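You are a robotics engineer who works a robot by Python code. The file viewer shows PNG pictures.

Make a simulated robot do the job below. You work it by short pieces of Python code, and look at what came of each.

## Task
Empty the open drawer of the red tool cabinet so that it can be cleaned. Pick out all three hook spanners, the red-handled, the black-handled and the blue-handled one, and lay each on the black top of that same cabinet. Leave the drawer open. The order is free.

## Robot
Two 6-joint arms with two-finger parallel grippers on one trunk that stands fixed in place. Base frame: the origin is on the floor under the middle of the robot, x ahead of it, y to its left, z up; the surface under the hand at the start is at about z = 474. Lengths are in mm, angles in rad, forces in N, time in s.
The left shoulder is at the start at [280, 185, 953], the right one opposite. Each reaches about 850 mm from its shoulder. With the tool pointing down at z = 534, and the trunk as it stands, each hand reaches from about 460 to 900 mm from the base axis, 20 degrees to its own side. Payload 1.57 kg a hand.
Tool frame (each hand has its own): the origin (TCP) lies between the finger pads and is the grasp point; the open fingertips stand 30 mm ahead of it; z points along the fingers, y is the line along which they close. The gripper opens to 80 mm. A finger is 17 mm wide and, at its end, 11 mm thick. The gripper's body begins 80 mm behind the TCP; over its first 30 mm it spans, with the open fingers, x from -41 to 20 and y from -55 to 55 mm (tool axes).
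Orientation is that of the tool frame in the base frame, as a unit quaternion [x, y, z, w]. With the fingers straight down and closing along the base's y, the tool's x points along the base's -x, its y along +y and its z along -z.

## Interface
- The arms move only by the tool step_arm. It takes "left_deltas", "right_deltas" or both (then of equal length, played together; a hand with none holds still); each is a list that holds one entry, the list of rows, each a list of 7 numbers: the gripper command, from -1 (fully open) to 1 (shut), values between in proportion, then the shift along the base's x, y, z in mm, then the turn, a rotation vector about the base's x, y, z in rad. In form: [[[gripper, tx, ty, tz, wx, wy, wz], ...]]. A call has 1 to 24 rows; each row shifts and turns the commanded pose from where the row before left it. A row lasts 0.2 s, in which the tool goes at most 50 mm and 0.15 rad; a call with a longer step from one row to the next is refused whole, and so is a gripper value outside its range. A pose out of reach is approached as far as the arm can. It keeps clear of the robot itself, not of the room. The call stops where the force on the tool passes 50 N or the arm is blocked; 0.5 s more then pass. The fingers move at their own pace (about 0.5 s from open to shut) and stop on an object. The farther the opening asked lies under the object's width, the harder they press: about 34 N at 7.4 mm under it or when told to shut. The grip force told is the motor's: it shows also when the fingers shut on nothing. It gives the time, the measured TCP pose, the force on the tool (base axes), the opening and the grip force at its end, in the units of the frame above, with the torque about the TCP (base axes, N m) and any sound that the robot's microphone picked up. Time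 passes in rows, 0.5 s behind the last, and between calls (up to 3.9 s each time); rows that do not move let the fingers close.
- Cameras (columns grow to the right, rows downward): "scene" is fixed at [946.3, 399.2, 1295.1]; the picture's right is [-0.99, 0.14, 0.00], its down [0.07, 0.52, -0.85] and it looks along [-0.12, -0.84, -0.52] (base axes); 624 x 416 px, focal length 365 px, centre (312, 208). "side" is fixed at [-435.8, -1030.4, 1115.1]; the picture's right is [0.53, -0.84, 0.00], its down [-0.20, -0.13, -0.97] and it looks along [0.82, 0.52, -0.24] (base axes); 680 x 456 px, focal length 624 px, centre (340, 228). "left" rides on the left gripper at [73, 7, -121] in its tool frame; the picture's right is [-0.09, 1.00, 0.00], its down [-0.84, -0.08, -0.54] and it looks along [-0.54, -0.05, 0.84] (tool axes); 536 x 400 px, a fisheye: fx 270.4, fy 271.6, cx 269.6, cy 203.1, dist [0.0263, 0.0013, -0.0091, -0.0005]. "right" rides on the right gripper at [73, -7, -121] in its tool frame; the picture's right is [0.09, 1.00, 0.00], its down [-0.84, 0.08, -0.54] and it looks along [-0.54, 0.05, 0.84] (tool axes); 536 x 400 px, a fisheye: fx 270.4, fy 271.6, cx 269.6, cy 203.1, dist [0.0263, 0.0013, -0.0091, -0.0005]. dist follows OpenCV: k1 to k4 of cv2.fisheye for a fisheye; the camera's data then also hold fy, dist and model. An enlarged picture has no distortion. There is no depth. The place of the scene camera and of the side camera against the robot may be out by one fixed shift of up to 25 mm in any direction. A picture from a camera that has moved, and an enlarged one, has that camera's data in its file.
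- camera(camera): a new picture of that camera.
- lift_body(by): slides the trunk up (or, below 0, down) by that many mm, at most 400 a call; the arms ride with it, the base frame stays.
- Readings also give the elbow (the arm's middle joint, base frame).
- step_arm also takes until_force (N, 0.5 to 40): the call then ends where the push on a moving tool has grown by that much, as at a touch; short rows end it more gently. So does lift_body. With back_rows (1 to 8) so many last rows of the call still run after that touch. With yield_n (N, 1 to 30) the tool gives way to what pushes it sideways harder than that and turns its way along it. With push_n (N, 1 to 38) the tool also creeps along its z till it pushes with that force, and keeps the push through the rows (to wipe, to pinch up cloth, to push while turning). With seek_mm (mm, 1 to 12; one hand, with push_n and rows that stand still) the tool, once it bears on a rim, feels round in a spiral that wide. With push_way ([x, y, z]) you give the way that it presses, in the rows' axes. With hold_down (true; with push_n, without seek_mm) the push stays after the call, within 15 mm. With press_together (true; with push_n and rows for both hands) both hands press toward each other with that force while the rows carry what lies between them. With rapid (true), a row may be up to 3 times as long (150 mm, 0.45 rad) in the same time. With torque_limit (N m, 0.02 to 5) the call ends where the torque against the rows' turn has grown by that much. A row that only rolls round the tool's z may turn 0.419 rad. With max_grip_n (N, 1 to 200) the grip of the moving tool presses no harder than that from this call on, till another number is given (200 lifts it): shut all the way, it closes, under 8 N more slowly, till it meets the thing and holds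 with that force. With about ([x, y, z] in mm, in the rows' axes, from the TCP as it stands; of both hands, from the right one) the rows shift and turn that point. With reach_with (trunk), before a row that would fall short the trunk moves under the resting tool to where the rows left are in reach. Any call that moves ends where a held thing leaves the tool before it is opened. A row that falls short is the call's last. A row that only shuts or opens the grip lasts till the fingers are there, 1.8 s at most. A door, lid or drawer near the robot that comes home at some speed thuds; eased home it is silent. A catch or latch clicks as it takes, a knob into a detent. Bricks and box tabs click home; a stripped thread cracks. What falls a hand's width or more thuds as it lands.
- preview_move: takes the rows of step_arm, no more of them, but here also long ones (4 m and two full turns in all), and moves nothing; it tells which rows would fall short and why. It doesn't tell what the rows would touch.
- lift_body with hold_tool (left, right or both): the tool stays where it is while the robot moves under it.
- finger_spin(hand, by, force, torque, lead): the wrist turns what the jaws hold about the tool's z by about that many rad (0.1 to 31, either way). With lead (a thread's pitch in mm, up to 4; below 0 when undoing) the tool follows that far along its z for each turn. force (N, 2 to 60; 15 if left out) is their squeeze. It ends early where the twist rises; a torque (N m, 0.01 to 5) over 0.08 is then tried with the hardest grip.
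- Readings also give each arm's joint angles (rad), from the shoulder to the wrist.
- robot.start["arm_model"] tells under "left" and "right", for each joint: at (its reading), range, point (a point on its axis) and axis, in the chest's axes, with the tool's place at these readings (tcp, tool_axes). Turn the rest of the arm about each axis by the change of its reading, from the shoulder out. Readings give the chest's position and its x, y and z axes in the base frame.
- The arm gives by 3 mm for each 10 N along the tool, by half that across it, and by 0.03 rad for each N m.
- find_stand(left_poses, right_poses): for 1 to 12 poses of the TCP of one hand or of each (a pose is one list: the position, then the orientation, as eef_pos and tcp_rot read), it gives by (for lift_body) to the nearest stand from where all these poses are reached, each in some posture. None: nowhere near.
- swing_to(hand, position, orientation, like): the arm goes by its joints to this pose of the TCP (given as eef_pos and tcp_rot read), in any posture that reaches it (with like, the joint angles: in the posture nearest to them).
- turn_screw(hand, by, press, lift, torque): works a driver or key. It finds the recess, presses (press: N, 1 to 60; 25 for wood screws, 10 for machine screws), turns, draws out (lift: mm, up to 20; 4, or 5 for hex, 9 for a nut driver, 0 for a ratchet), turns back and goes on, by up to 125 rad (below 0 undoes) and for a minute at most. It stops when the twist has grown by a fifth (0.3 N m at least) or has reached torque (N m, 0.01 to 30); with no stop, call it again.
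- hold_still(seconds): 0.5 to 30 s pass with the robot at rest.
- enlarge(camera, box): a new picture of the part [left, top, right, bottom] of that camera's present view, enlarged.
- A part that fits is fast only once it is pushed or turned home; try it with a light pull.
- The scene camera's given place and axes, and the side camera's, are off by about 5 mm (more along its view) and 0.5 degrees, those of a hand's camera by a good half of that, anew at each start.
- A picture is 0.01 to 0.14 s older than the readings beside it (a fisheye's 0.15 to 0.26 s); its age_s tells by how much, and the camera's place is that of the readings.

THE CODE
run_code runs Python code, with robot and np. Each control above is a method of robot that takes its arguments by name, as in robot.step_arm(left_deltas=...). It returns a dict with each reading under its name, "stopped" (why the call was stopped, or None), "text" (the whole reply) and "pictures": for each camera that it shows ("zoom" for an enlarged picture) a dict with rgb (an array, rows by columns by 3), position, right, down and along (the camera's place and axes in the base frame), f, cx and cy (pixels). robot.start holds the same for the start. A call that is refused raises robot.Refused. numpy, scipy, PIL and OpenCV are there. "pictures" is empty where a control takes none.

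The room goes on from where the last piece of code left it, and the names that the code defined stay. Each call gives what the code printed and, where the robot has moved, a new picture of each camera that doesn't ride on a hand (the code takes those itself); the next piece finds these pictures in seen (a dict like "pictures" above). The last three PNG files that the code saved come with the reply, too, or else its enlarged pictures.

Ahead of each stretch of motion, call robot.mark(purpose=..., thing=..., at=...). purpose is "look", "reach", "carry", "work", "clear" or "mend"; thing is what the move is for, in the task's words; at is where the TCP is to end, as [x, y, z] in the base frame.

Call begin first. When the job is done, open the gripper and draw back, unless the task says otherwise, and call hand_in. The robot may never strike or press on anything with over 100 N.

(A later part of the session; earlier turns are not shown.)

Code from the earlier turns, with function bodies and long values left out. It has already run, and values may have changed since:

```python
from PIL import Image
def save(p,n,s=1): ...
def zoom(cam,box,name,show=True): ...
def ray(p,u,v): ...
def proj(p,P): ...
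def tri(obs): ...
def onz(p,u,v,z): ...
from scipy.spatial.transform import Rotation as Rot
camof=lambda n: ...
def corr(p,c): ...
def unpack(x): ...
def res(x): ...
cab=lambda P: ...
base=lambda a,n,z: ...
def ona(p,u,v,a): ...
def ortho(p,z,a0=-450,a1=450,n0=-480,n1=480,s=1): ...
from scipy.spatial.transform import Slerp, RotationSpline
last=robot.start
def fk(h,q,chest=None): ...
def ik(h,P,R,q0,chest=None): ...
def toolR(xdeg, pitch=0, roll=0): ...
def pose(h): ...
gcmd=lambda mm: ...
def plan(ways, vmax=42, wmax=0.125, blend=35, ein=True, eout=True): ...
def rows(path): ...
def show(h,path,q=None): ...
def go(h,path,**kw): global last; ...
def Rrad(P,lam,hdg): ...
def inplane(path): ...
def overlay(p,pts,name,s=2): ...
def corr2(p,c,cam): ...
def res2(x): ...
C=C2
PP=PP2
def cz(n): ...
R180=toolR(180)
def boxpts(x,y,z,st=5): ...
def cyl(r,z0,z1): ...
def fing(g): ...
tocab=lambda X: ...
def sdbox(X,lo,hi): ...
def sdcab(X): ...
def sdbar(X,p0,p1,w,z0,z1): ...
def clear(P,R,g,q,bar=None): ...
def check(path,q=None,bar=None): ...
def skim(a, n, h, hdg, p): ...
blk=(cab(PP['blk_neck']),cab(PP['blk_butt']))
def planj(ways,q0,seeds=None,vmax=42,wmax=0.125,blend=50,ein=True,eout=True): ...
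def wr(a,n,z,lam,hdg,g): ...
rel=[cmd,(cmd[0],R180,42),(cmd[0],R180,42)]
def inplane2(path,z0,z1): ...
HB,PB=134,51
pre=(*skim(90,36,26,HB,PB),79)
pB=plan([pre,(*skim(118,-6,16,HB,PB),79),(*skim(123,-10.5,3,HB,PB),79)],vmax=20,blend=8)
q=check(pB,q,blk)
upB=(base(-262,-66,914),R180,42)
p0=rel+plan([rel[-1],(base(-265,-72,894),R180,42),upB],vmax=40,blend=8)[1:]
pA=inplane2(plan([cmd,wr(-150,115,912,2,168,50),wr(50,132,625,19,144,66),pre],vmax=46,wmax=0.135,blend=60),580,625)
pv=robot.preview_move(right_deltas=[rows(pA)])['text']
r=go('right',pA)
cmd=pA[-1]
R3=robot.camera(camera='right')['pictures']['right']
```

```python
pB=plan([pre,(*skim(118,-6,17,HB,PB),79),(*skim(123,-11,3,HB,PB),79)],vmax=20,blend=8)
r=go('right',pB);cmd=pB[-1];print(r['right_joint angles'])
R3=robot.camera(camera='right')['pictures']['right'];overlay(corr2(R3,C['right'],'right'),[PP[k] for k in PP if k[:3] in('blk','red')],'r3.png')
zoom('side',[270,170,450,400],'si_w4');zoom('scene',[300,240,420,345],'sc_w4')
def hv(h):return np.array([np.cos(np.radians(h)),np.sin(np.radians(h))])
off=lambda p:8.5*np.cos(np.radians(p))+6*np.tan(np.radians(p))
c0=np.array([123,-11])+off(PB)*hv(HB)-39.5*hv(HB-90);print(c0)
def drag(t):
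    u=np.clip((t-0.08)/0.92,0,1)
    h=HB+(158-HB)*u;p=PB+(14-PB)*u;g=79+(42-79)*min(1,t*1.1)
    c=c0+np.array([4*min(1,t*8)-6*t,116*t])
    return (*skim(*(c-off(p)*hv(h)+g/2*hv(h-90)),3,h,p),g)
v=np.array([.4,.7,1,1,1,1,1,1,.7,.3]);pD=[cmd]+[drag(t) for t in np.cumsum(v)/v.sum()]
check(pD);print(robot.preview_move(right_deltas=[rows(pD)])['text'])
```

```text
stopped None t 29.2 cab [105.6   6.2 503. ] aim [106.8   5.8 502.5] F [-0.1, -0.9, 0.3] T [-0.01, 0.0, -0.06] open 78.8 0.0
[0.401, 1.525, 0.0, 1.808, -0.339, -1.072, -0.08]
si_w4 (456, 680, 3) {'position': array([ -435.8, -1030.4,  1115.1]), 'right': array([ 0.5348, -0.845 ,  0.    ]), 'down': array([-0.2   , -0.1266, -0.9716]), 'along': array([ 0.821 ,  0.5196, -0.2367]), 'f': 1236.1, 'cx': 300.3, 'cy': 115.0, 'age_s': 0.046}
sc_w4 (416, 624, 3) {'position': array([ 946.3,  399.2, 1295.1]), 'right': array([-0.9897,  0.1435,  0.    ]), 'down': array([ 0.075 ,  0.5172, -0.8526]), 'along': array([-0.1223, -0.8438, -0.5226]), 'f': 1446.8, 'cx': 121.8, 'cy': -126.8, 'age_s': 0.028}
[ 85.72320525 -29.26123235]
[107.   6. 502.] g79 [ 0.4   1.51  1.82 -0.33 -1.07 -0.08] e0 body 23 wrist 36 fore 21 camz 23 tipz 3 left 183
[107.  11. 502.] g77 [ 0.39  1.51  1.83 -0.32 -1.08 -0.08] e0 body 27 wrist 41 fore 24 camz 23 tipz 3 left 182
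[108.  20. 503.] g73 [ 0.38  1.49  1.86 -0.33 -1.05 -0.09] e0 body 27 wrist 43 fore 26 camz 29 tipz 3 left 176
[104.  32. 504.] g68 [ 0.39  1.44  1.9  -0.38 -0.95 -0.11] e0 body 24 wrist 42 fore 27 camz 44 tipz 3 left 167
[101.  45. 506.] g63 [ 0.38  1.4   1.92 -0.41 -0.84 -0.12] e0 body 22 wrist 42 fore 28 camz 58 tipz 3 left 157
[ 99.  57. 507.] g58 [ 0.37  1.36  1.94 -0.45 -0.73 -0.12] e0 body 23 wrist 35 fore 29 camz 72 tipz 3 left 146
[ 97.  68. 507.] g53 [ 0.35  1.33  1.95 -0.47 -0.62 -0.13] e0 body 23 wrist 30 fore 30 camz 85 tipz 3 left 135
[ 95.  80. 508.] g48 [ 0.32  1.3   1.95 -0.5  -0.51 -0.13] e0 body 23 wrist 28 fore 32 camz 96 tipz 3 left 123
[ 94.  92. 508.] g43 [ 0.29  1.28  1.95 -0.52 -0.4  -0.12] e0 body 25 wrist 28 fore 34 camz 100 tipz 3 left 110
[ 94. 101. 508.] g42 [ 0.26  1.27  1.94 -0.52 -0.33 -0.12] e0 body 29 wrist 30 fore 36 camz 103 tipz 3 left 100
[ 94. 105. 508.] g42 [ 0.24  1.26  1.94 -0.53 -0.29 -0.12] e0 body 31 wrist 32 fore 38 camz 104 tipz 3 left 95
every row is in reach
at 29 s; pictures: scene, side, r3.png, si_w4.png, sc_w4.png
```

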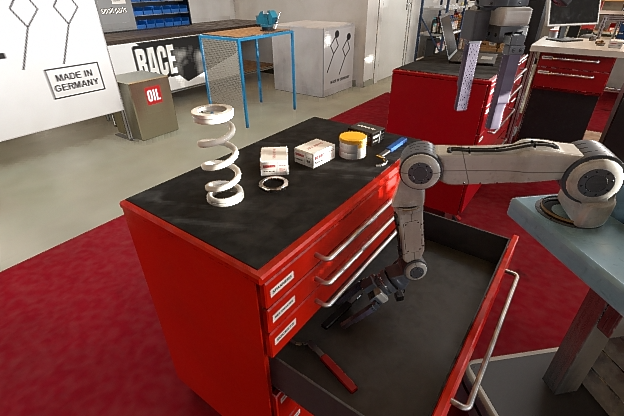

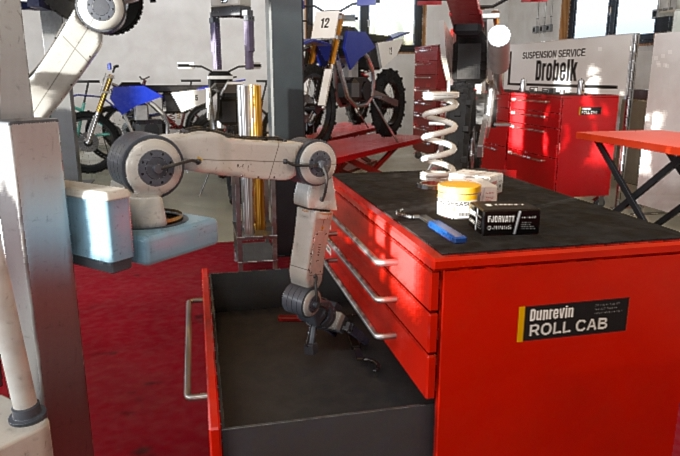

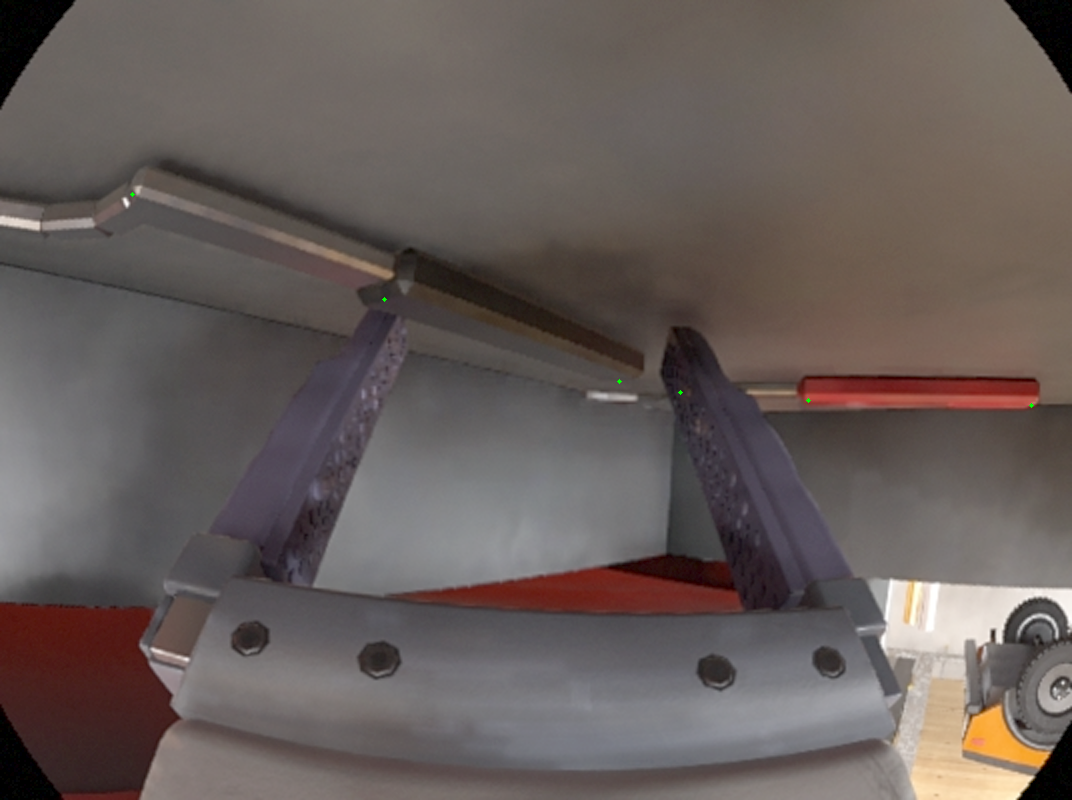

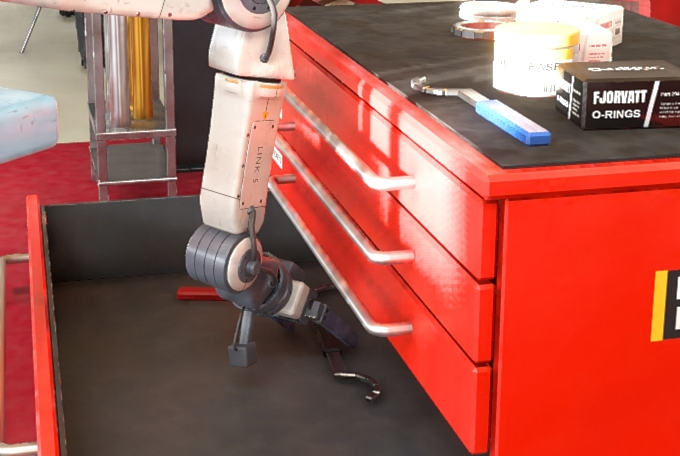

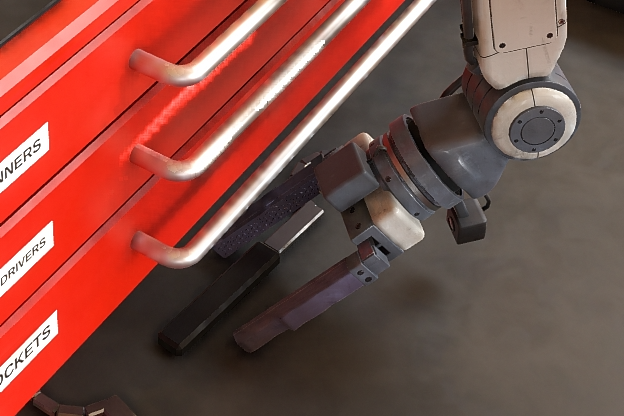

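```python
pD=[cmd]+[(p[0]-[0,0,1.0],p[1],p[2]) for p in pD[1:]]
robot.mark(purpose='work',thing='black-handled hook spanner',at=[float(x) for x in pD[-1][0]])
r=go('right',pD);cmd=pD[-1];print(r['right_joint angles'])
R3=robot.camera(camera='right')['pictures']['right'];overlay(R3,[cmd[0]+30*cmd[1][:,2]],'r3.png')
zoom('scene',[330,260,440,355],'sc_b3',False);overlay(cz('sc_b3'),[cmd[0]+30*cmd[1][:,2]],'a.png',1.5)
```

```text
stopped None t 31.9 cab [ 95.1 105.1 507.7] aim [ 93.9 105.3 507.2] F [-0.5, 0.0, 0.9] T [-0.03, 0.01, -0.03] open 40.8 0.1
[0.248, 1.274, 0.0, 1.932, -0.522, -0.305, -0.127]
sc_b3 (416, 624, 3) {'position': array([ 946.3,  399.2, 1295.1]), 'right': array([-0.9897,  0.1435,  0.    ]), 'down': array([ 0.075 ,  0.5172, -0.8526]), 'along': array([-0.1223, -0.8438, -0.5226]), 'f': 1599.1, 'cx': -7.7, 'cy': -227.7, 'age_s': 0.042}
at 32 s; pictures: scene, side, r3.png, a.png
```

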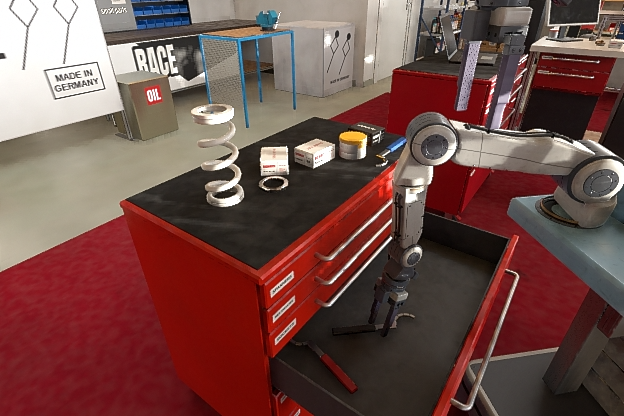

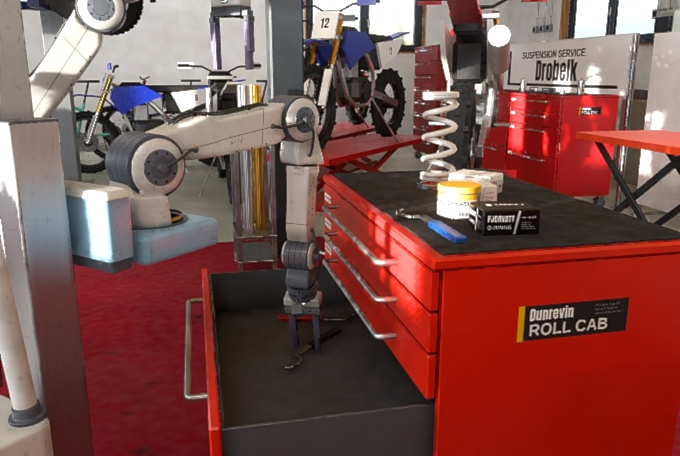

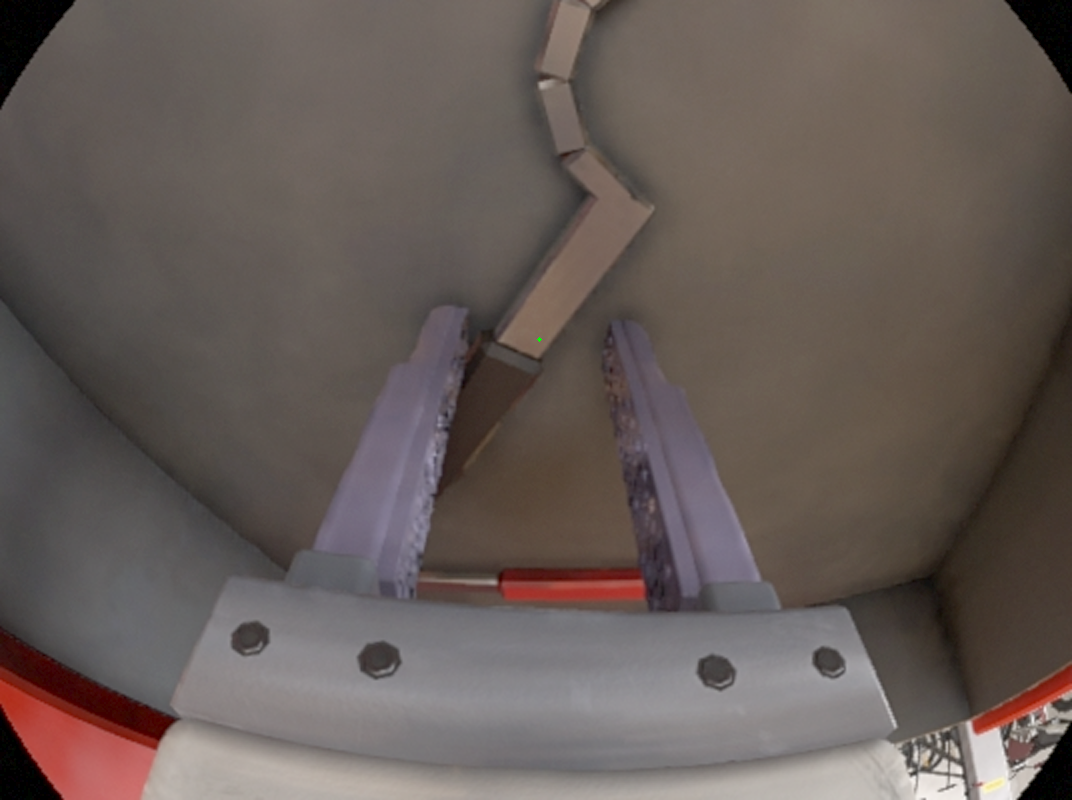

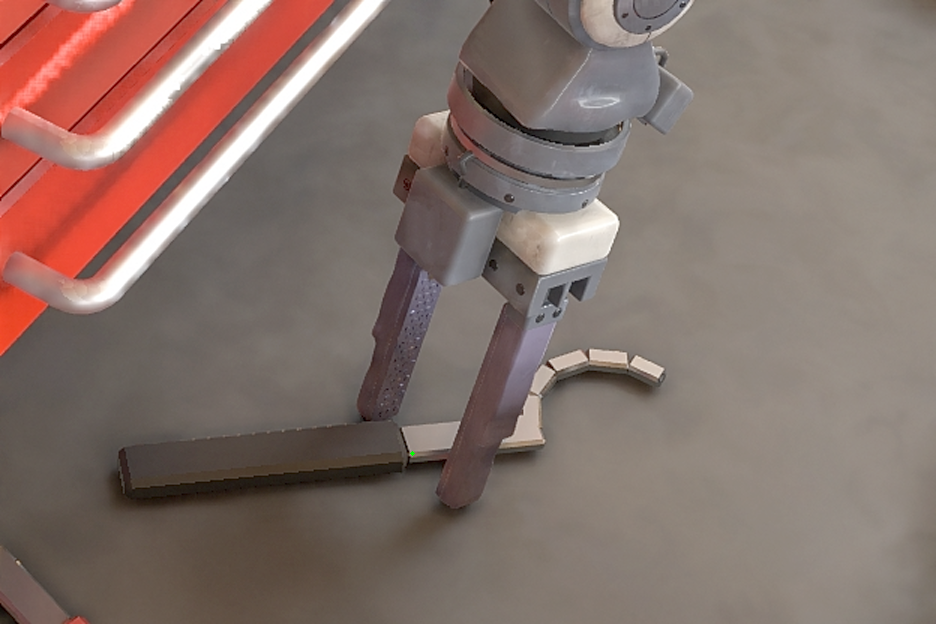

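```python
R3c=corr2(R3,C['right'],'right');p=cz('sc_b3')
nk1=cab(onz(R3c,509/2,366/2,486));nk2=cab(onz(p,396/1.5,437/1.5,486));bt=cab(onz(p,128/1.5,462/1.5,486))
c1=cab(onz(R3c,652/2,209/2,483));c2=cab(onz(R3c,540/2,358/2,483));print(nk1,nk2,bt,c1,c2)
d=(nk2-bt)[:2];print(np.linalg.norm(d),np.degrees(np.arctan2(d[1],d[0])),np.degrees(np.arctan2(*(c1-c2)[1::-1])))
hk=np.degrees(np.arctan2(d[1],d[0]));nkb=(nk1[:2]*2+nk2[:2])/3
blk2=(nkb+3*hv(hk),nkb-112*hv(hk))
t0=tocab(cmd[0]+30*cmd[1][:,2])[:2];t1=nkb-28*hv(hk);print(t0,t1)
pE=[cmd]
lat=(t0-t1)@hv(hk-90);lon=(t0-t1)@hv(hk)
for t in(0.12,0.33,0.55,0.77,0.93,1):
    pE.append((*skim(*(t1+lon*(1-t)*hv(hk)+lat*max(0,1-2*t)*hv(hk-90)),2,158+(hk-158)*t,14+2*t),48))
check(pE,bar=blk2);print(robot.preview_move(right_deltas=[rows(pE)])['text'])
```

```text
[103.1  94.5 486. ] [103.4  95.2 486. ] [180.6  11.7 486. ] [ 64.9 144.7 483. ] [105.1 103.5 483. ]
113.71934751835326 132.7549554565884 134.29615605177864
[100.62394262 102.55965611] [122.20819911  74.17394699]
[ 94. 105. 507.] g42 [ 0.24  1.26  1.94 -0.52 -0.29 -0.12] e0 body 32 wrist 32 fore 38 camz 103 tipz 2 left 96 sp 1
[ 96. 102. 507.] g48 [ 0.24  1.27  1.93 -0.48 -0.3  -0.1 ] e0 body 30 wrist 31 fore 38 camz 103 tipz 2 left 95 sp 6
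[100.  96. 507.] g48 [ 0.23  1.27  1.92 -0.41 -0.3  -0.07] e0 body 28 wrist 30 fore 38 camz 102 tipz 2 left 92 sp 8
[105.  90. 507.] g48 [ 0.21  1.27  1.91 -0.33 -0.29 -0.04] e0 body 26 wrist 30 fore 39 camz 102 tipz 2 left 89 sp 10
[111.  86. 507.] g48 [ 0.19  1.27  1.89 -0.24 -0.29 -0.02] e0 body 25 wrist 30 fore 40 camz 102 tipz 2 left 85 sp 12
[115.  82. 507.] g48 [ 0.18  1.27  1.88 -0.16 -0.29 -0.01] e0 body 24 wrist 31 fore 41 camz 102 tipz 2 left 82 sp 13
[117.  80. 507.] g48 [ 0.17  1.27  1.87 -0.13 -0.28 -0.  ] e0 body 23 wrist 31 fore 41 camz 101 tipz 2 left 81 sp 13
every row is in reach
at 32 s; pictures: scene, side
```

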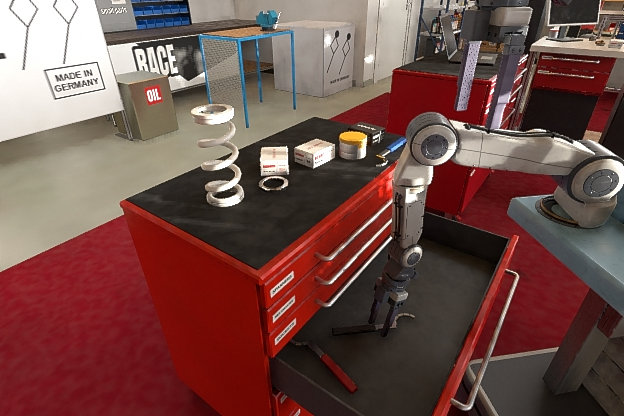

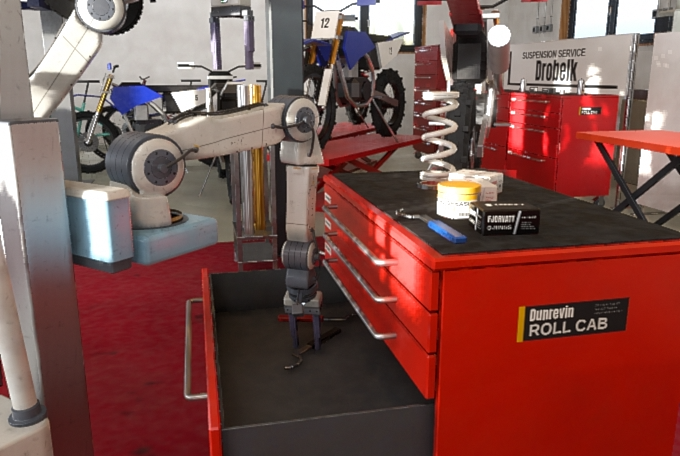

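```python
pE=[cmd]
for t in(0.15,0.42,0.7,0.92,1):
    pE.append((*skim(*(t1+lon*(1-t)*hv(hk)+lat*max(0,1-2*t)*hv(hk-90)),2,158+(hk-158)*t,14),46))
robot.mark(purpose='reach',thing='black-handled hook spanner',at=[float(x) for x in pE[-1][0]-[0,0,2.5]])
r=go('right',pE);cmd=pE[-1];assert r['stopped'] is None
path=[(cmd[0]-[0,0,i],cmd[1],46) for i in range(8)]
r=go('right',path,until_force=3)
R3=robot.camera(camera='right')['pictures']['right'];overlay(R3,[pose('right')[0]+30*cmd[1][:,2]],'r3.png')
zoom('scene',[320,260,430,355],'sc_b3',False);overlay(cz('sc_b3'),[pose('right')[0]+30*cmd[1][:,2]],'a.png',1.5)
```

```text
stopped None t 33.4 cab [116.3  79.1 507.2] aim [117.3  79.5 507.2] F [0.6, 0.7, 0.1] T [0.0, -0.01, 0.04] open 46.1 0.0
stopped stopped in row 5 (right hand): the force on the tool changed by as much as was asked; the commanded pose now lies on the row's line, as far along as the tool got t 34.9 cab [117.   79.5 505.4] aim [117.3  79.5 500.2] F [0.6, 1.0, 0.4] T [0.04, -0.01, -0.01] open 46.1 0.0
sc_b3 (416, 624, 3) {'position': array([ 946.3,  399.2, 1295.1]), 'right': array([-0.9897,  0.1435,  0.    ]), 'down': array([ 0.075 ,  0.5172, -0.8526]), 'along': array([-0.1223, -0.8438, -0.5226]), 'f': 1599.1, 'cx': 36.1, 'cy': -227.7, 'age_s': 0.022}
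at 35 s; pictures: scene, side, r3.png, a.png
```

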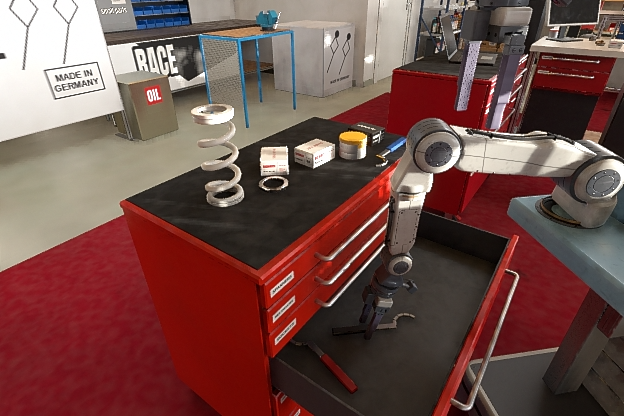

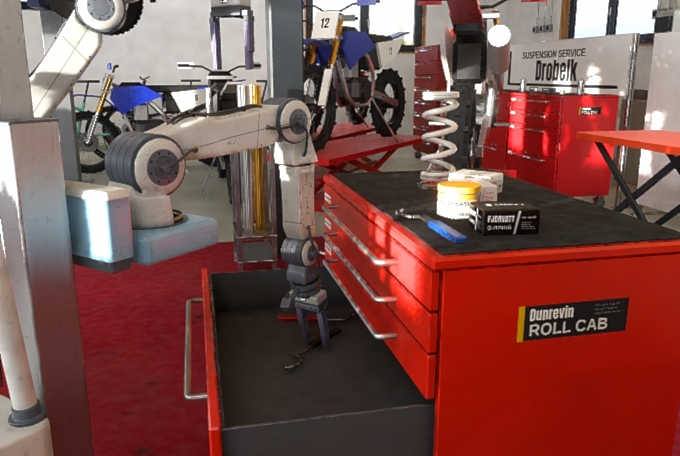

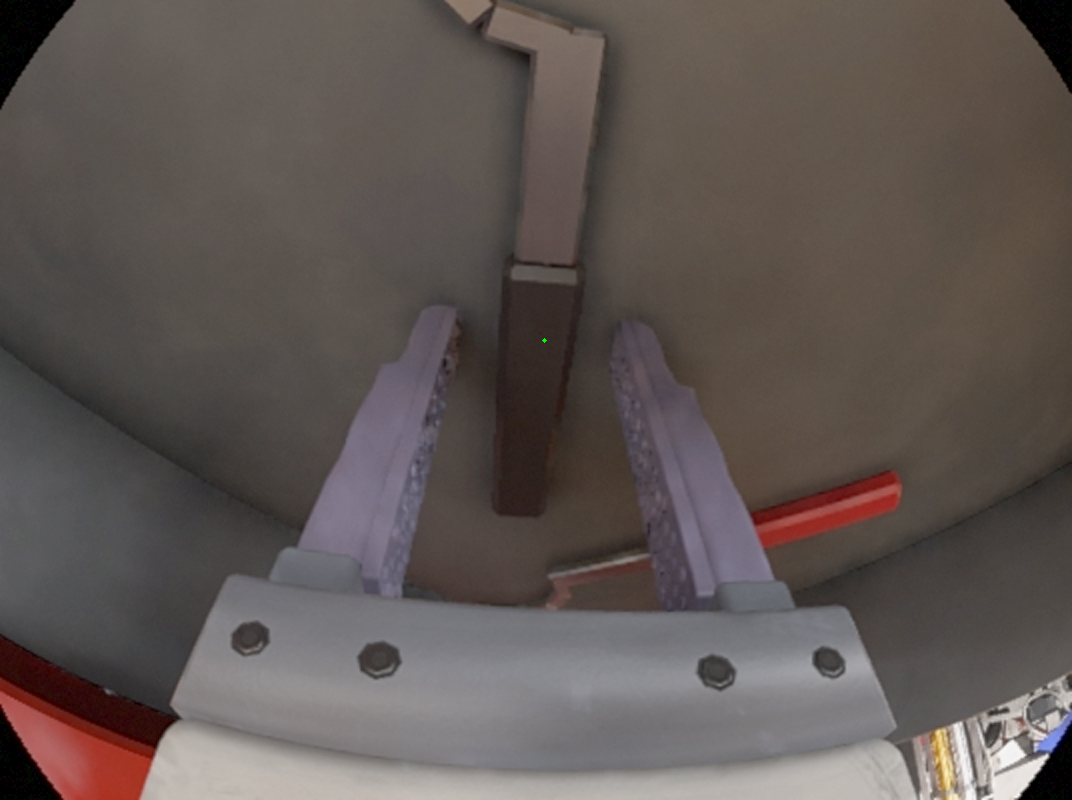

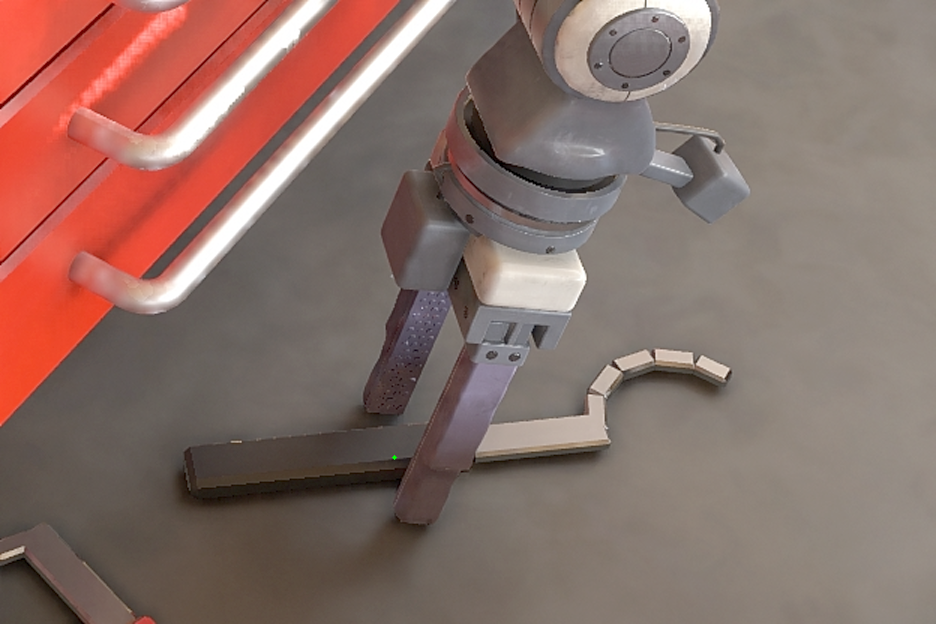

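```python
cmd=(np.r_[cmd[0][:2],505.2],cmd[1],46)
path=[cmd]+[(cmd[0],cmd[1],0)]*2
r=go('right',path,max_grip_n=24);cmd=path[-1]
def spanner_tool(pitch,sgn):
    # sgn +1: hook toward tool x
    X=np.r_[boxpts((-86,32),(-11,11),(-12,0)),boxpts((32,155),(-36,10),(-9,-3))]*[sgn,sgn,1]+[0,0,8.5*np.sin(np.radians(pitch))]
    return X@Rot.from_euler('y',-pitch,degrees=True).as_matrix()+[0,0,30]
def checksp(path,S):
    print([(int(sdcab(tocab(P+S@R.T)).min()),int((P+S@R.T)[:,2].min())) for P,R,g in path])
Sk=spanner_tool(14,1)
TOP=370.0
hov=(*skim(62,-62,TOP+6,180,14),0)
full=plan([cmd,(*skim(117,84,18,hk+1,14),0),wr(70,125,620,9,168,0),wr(40,112,925,3,178,0),(*skim(62,-62,TOP+42,180,14),0),hov],vmax=42,wmax=0.13,blend=36)
ip=inplane(full);pC=[cmd]
for a,b in zip(full[1:],ip[1:]):
    c=cab(a[0]);w=float(np.clip((c[2]-515)/50,0,1)*np.clip((900-c[2])/100,0,1)*(c[1]>60))
    pC.append((a[0],Slerp([0,1],Rot.from_matrix([a[1],b[1]]))(w).as_matrix(),0))
print(len(pC));check(pC);checksp(pC,Sk)
print(robot.preview_move(right_deltas=[rows(pC)])['text'])
R3=robot.camera(camera='right')['pictures']['right'];save(R3,'r3.png',2)
```

```text
stopped None t 36.4 cab [116.6  79.7 505.4] aim [117.3  79.5 505.2] F [0.9, 0.2, -0.3] T [0.01, 0.05, -0.02] open 21.7 20.2
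21
[117.  80. 505.] g0 [ 0.17  1.28  1.84 -0.14 -0.22  0.01] e0 body 20 wrist 24 fore 35 camz 101 tipz 0 left 81
[114.  84. 514.] g0 [ 0.17  1.25  1.88 -0.14 -0.23  0.  ] e0 body 22 wrist 30 fore 40 camz 110 tipz 9 left 74
[108.  93. 532.] g0 [ 0.16  1.19  1.95 -0.09 -0.24 -0.1 ] e0 body 25 wrist 42 fore 47 camz 127 tipz 27 left 60
[ 99. 100. 553.] g0 [ 0.16  1.12  2.02 -0.03 -0.22 -0.29] e0 body 27 wrist 44 fore 54 camz 148 tipz 47 left 47
[ 90. 108. 574.] g0 [ 0.16  1.05  2.09 -0.   -0.19 -0.45] e0 body 33 wrist 49 fore 59 camz 168 tipz 67 left 40
[ 81. 116. 594.] g0 [ 0.17  0.98  2.15 -0.   -0.17 -0.59] e0 body 43 wrist 58 fore 67 camz 189 tipz 88 left 40
[ 72. 123. 616.] g0 [ 0.18  0.9   2.21 -0.   -0.13 -0.72] e0 body 47 wrist 70 fore 79 camz 211 tipz 109 left 45
[ 67. 124. 652.] g0 [ 0.19  0.78  2.25 -0.   -0.04 -0.78] e0 body 49 wrist 89 fore 96 camz 247 tipz 145 left 53
[ 63. 122. 694.] g0 [ 0.2   0.65  2.27  0.    0.09 -0.82] e0 body 44 wrist 109 fore 117 camz 290 tipz 187 left 51
[ 59. 120. 735.] g0 [ 0.22  0.52  2.27  0.    0.23 -0.86] e0 body 50 wrist 131 fore 137 camz 332 tipz 229 left 57
[ 55. 118. 777.] g0 [ 0.23  0.41  2.25  0.    0.39 -0.89] e0 body 51 wrist 160 fore 163 camz 374 tipz 271 left 60
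[ 50. 116. 818.] g0 [ 0.24  0.3   2.2   0.    0.55 -0.93] e0 body 51 wrist 193 fore 195 camz 417 tipz 312 left 61
[ 46. 115. 860.] g0 [ 0.25  0.22  2.14  0.    0.71 -0.97] e0 body 66 wrist 228 fore 229 camz 459 tipz 354 left 62
[ 42. 113. 902.] g0 [ 0.27  0.15  2.06  0.    0.87 -1.  ] e0 body 90 wrist 265 fore 264 camz 501 tipz 396 left 62
[ 42.  94. 924.] g0 [ 0.31  0.17  1.96  0.03  0.96 -1.08] e0 body 85 wrist 279 fore 277 camz 524 tipz 419 left 74
[ 45.  52. 922.] g0 [ 0.38  0.27  1.82  0.1   0.98 -1.19] e0 body 56 wrist 266 fore 264 camz 521 tipz 417 left 95
[ 49.  10. 920.] g0 [ 0.44  0.38  1.67  0.16  1.03 -1.28] e0 body 46 wrist 257 fore 255 camz 519 tipz 415 left 109
[ 52. -31. 919.] g0 [ 0.49  0.5   1.49  0.22  1.09 -1.36] e0 body 43 wrist 251 fore 251 camz 515 tipz 413 left 120
[ 54. -59. 909.] g0 [ 0.51  0.59  1.37  0.26  1.12 -1.4 ] e0 body 34 wrist 239 fore 239 camz 505 tipz 404 left 133
[ 55. -62. 890.] g0 [ 0.52  0.62  1.39  0.27  1.08 -1.42] e0 body 14 wrist 219 fore 220 camz 485 tipz 384 left 137
[ 55. -62. 881.] g0 [ 0.52  0.63  1.4   0.27  1.06 -1.43] e0 body 6 wrist 210 fore 211 camz 477 tipz 376 left 138
[(115, 474), (106, 483), (90, 499), (78, 517), (73, 535), (77, 553), (67, 572), (52, 607), (51, 647), (46, 688), (48, 728), (43, 769), (59, 810), (83, 851), (80, 874), (49, 877), (37, 880), (39, 883), (33, 877), (14, 858), (5, 849)]
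every row is in reach
at 36 s; pictures: scene, side, r3.png
```

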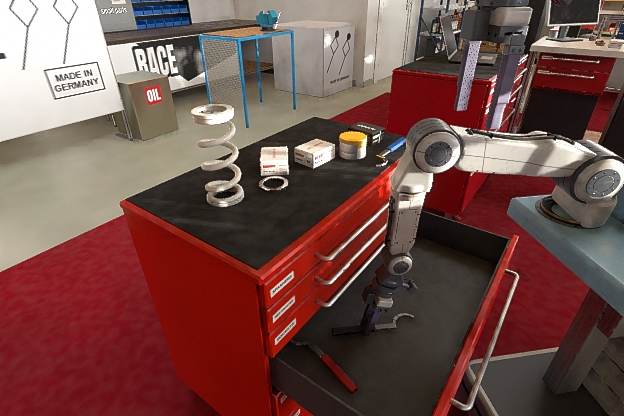

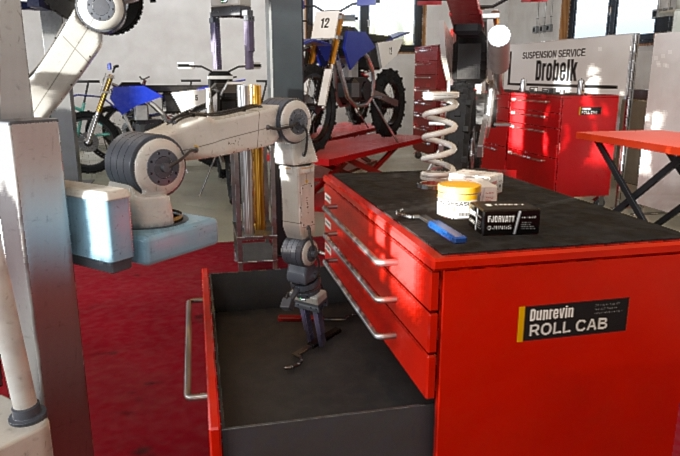

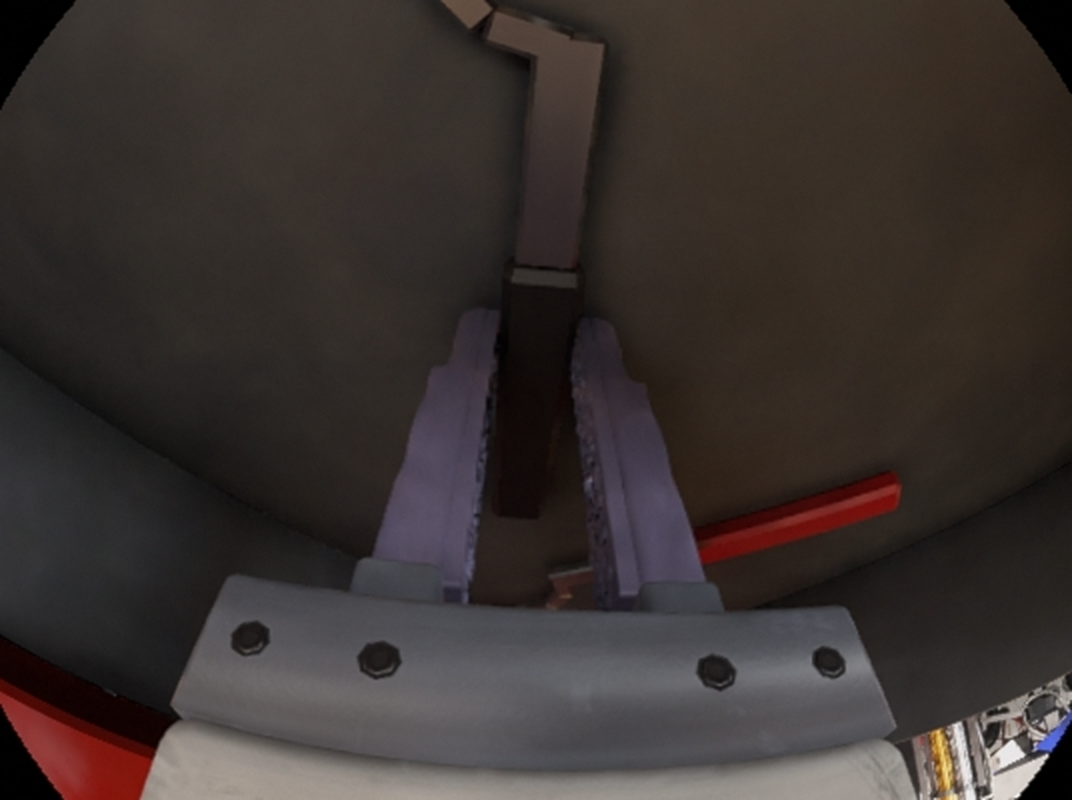

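```python
def blendip(full,wf):
    ip=inplane(full);out=[full[0]]
    for a,b in zip(full[1:],ip[1:]):
        out.append((a[0],Slerp([0,1],Rot.from_matrix([a[1],b[1]]))(float(np.clip(wf(cab(a[0])),0,1))).as_matrix(),a[2]))
    return out
p1=blendip(plan([cmd,(*skim(117,84,16,hk+1,14),0),wr(66,116,585,11,160,0)],vmax=40,wmax=0.13,blend=20),lambda c:(c[2]-515)/50)
p2=blendip(plan([p1[-1],wr(45,122,640,9,172,0),wr(30,108,928,6,179,0),(*skim(62,-62,TOP+42,180,14),0),hov],vmax=42,wmax=0.13,blend=42),lambda c:(c[1]+20)/125)
check(p1+p2[1:]);checksp(p1+p2[1:],Sk)
pv=robot.preview_move(right_deltas=[rows((p1+p2[1:])[:25])])['text'];print(pv);assert pv.startswith('every')
robot.mark(purpose='carry',thing='black-handled hook spanner',at=[float(x) for x in hov[0]-[0,0,6]])
r=go('right',p1);cmd=p1[-1];print(r['right_joint angles'])
R3=robot.camera(camera='right')['pictures']['right'];save(R3,'r3.png',2)
zoom('scene',[330,220,460,340],'sc_b3')
```

```text
[117.  80. 505.] g0 [ 0.17  1.28  1.84 -0.14 -0.22  0.01] e0 body 20 wrist 24 fore 35 camz 101 tipz 0 left 81
[114.  84. 513.] g0 [ 0.17  1.25  1.88 -0.14 -0.23  0.01] e0 body 22 wrist 30 fore 40 camz 109 tipz 8 left 75
[107.  92. 528.] g0 [ 0.17  1.2   1.95 -0.1  -0.24 -0.09] e0 body 25 wrist 41 fore 47 camz 123 tipz 22 left 64
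[ 96.  99. 544.] g0 [ 0.17  1.15  2.01 -0.05 -0.24 -0.26] e0 body 27 wrist 45 fore 53 camz 138 tipz 37 left 55
[ 84. 105. 560.] g0 [ 0.18  1.1   2.08 -0.01 -0.24 -0.42] e0 body 30 wrist 49 fore 59 camz 153 tipz 53 left 50
[ 74. 111. 573.] g0 [ 0.19  1.05  2.13 -0.   -0.24 -0.54] e0 body 36 wrist 54 fore 64 camz 167 tipz 66 left 49
[ 68. 115. 582.] g0 [ 0.2   1.02  2.17 -0.   -0.24 -0.61] e0 body 42 wrist 58 fore 67 camz 175 tipz 75 left 49
[ 66. 116. 585.] g0 [ 0.21  1.01  2.18 -0.   -0.24 -0.64] e0 body 45 wrist 60 fore 69 camz 178 tipz 78 left 50
[ 62. 117. 594.] g0 [ 0.21  0.98  2.2  -0.   -0.22 -0.68] e0 body 46 wrist 62 fore 71 camz 188 tipz 87 left 51
[ 54. 120. 617.] g0 [ 0.23  0.9   2.24 -0.   -0.17 -0.78] e0 body 44 wrist 71 fore 79 camz 211 tipz 110 left 59
[ 45. 121. 653.] g0 [ 0.25  0.77  2.3  -0.   -0.08 -0.89] e0 body 49 wrist 91 fore 97 camz 248 tipz 146 left 68
[ 42. 119. 694.] g0 [ 0.26  0.64  2.32  0.    0.04 -0.93] e0 body 43 wrist 111 fore 118 camz 290 tipz 188 left 67
[ 40. 117. 736.] g0 [ 0.27  0.5   2.31  0.    0.18 -0.95] e0 body 51 wrist 134 fore 139 camz 332 tipz 229 left 72
[ 38. 115. 778.] g0 [ 0.27  0.38  2.29  0.    0.34 -0.98] e0 body 48 wrist 163 fore 166 camz 374 tipz 271 left 75
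[ 36. 113. 819.] g0 [ 0.28  0.27  2.25  0.    0.49 -1.  ] e0 body 48 wrist 195 fore 197 camz 416 tipz 313 left 74
[ 34. 111. 861.] g0 [ 0.29  0.19  2.19  0.    0.65 -1.03] e0 body 64 wrist 231 fore 231 camz 458 tipz 354 left 73
[ 31. 109. 902.] g0 [ 0.3   0.12  2.11  0.    0.81 -1.05] e0 body 87 wrist 268 fore 267 camz 500 tipz 396 left 72
[ 32.  91. 926.] g0 [ 0.32  0.13  2.    0.    0.9  -1.09] e0 body 84 wrist 284 fore 281 camz 523 tipz 420 left 78
[ 38.  51. 924.] g0 [ 0.37  0.24  1.86  0.04  0.94 -1.16] e0 body 58 wrist 271 fore 268 camz 522 tipz 418 left 93
[ 44.  10. 922.] g0 [ 0.43  0.36  1.69  0.13  1.   -1.27] e0 body 47 wrist 260 fore 257 camz 519 tipz 416 left 109
[ 50. -32. 919.] g0 [ 0.49  0.49  1.5   0.22  1.08 -1.37] e0 body 44 wrist 251 fore 251 camz 515 tipz 414 left 120
[ 54. -58. 908.] g0 [ 0.51  0.59  1.38  0.26  1.12 -1.4 ] e0 body 33 wrist 238 fore 239 camz 504 tipz 403 left 132
[ 55. -62. 889.] g0 [ 0.52  0.62  1.39  0.27  1.08 -1.42] e0 body 14 wrist 219 fore 220 camz 485 tipz 384 left 137
[ 55. -62. 881.] g0 [ 0.52  0.63  1.4   0.27  1.06 -1.43] e0 body 6 wrist 210 fore 211 camz 477 tipz 376 left 138
[(115, 474), (107, 482), (94, 495), (85, 509), (79, 522), (79, 534), (81, 541), (82, 544), (79, 553), (62, 573), (47, 607), (51, 648), (41, 689), (43, 730), (38, 771), (57, 812), (79, 853), (78, 876), (48, 877), (36, 879), (40, 884), (32, 876), (14, 858), (6, 850)]
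every row is in reach
stopped None t 38.3 cab [ 66.3 115.5 584.5] aim [ 66. 116. 585.] F [-0.3, 0.7, -1.8] T [0.01, -0.02, 0.01] open 21.7 20.5
[0.209, 1.019, 0.0, 2.173, -0.007, -0.244, -0.63]
sc_b3 (416, 624, 3) {'position': array([ 946.3,  399.2, 1295.1]), 'right': array([-0.9897,  0.1435,  0.    ]), 'down': array([ 0.075 ,  0.5172, -0.8526]), 'along': array([-0.1223, -0.8438, -0.5226]), 'f': 1266.0, 'cx': 24.3, 'cy': -41.6, 'age_s': 0.019}
at 38 s; pictures: scene, side, r3.png, sc_b3.png
```

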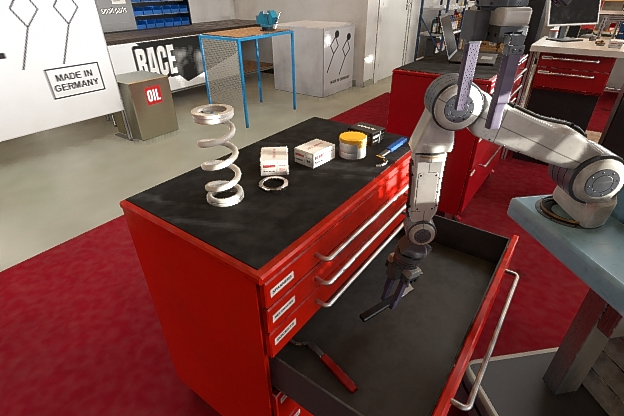

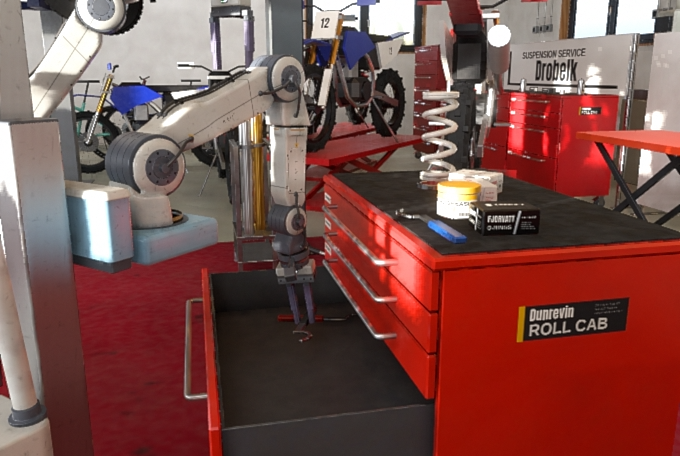

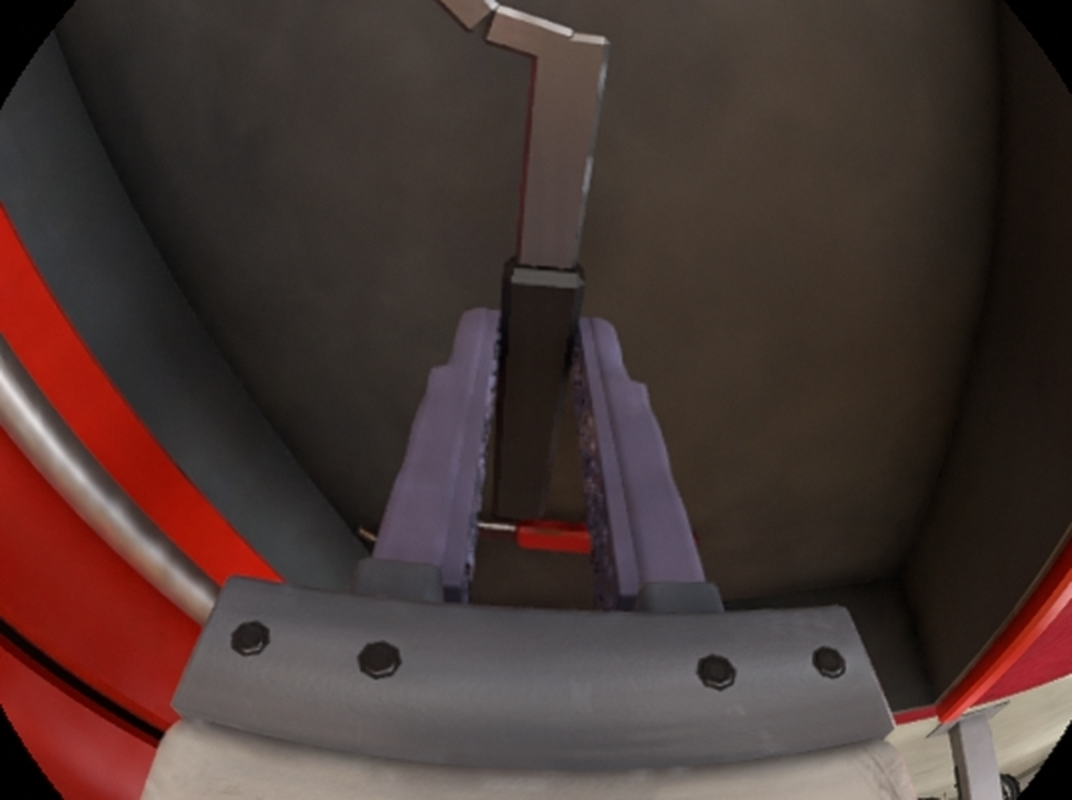

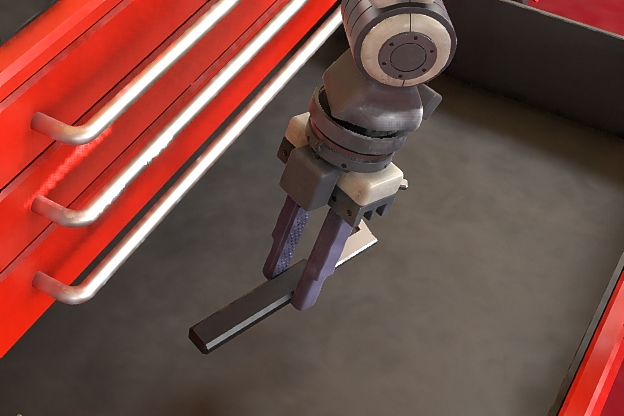

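```python
pv=robot.preview_move(right_deltas=[rows(p2)])['text'];print(pv);assert pv.startswith('every')
r=go('right',p2);cmd=p2[-1];print(r['right_joint angles'])
assert r['stopped'] is None and r['right_opening']>19
path=[(cmd[0]-[0,0,1.3*i],cmd[1],0) for i in range(11)]
r=go('right',path,until_force=3)
R3=robot.camera(camera='right')['pictures']['right'];save(R3,'r3.png',2)
zoom('scene',[240,115,435,260],'sc_t2');Image.fromarray(ortho(cz('sc_t2'),852,n0=-300,n1=50)).save('o1.png')
```

```text
every row is in reach
stopped None t 42.0 cab [ 54.8 -62.8 882.5] aim [ 54.7 -62.  881.2] F [-0.2, 0.0, -1.5] T [0.0, 0.01, -0.01] open 21.7 20.8
[0.517, 0.632, 0.0, 1.41, 0.269, 1.051, -1.426]
stopped stopped in row 8 (right hand): the force on the tool changed by as much as was asked; the commanded pose now lies on the row's line, as far along as the tool got t 44.2 cab [ 54.  -62.8 875. ] aim [ 54.7 -62.  868.2] F [-0.2, 0.5, -1.7] T [-0.01, 0.0, -0.01] open 21.7 20.8
sc_t2 (416, 624, 3) {'position': array([ 946.3,  399.2, 1295.1]), 'right': array([-0.9897,  0.1435,  0.    ]), 'down': array([ 0.075 ,  0.5172, -0.8526]), 'along': array([-0.1223, -0.8438, -0.5226]), 'f': 1047.7, 'cx': 238.8, 'cy': 266.8, 'age_s': 0.029}
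at 44 s; pictures: scene, side, r3.png, sc_t2.png, o1.png
```

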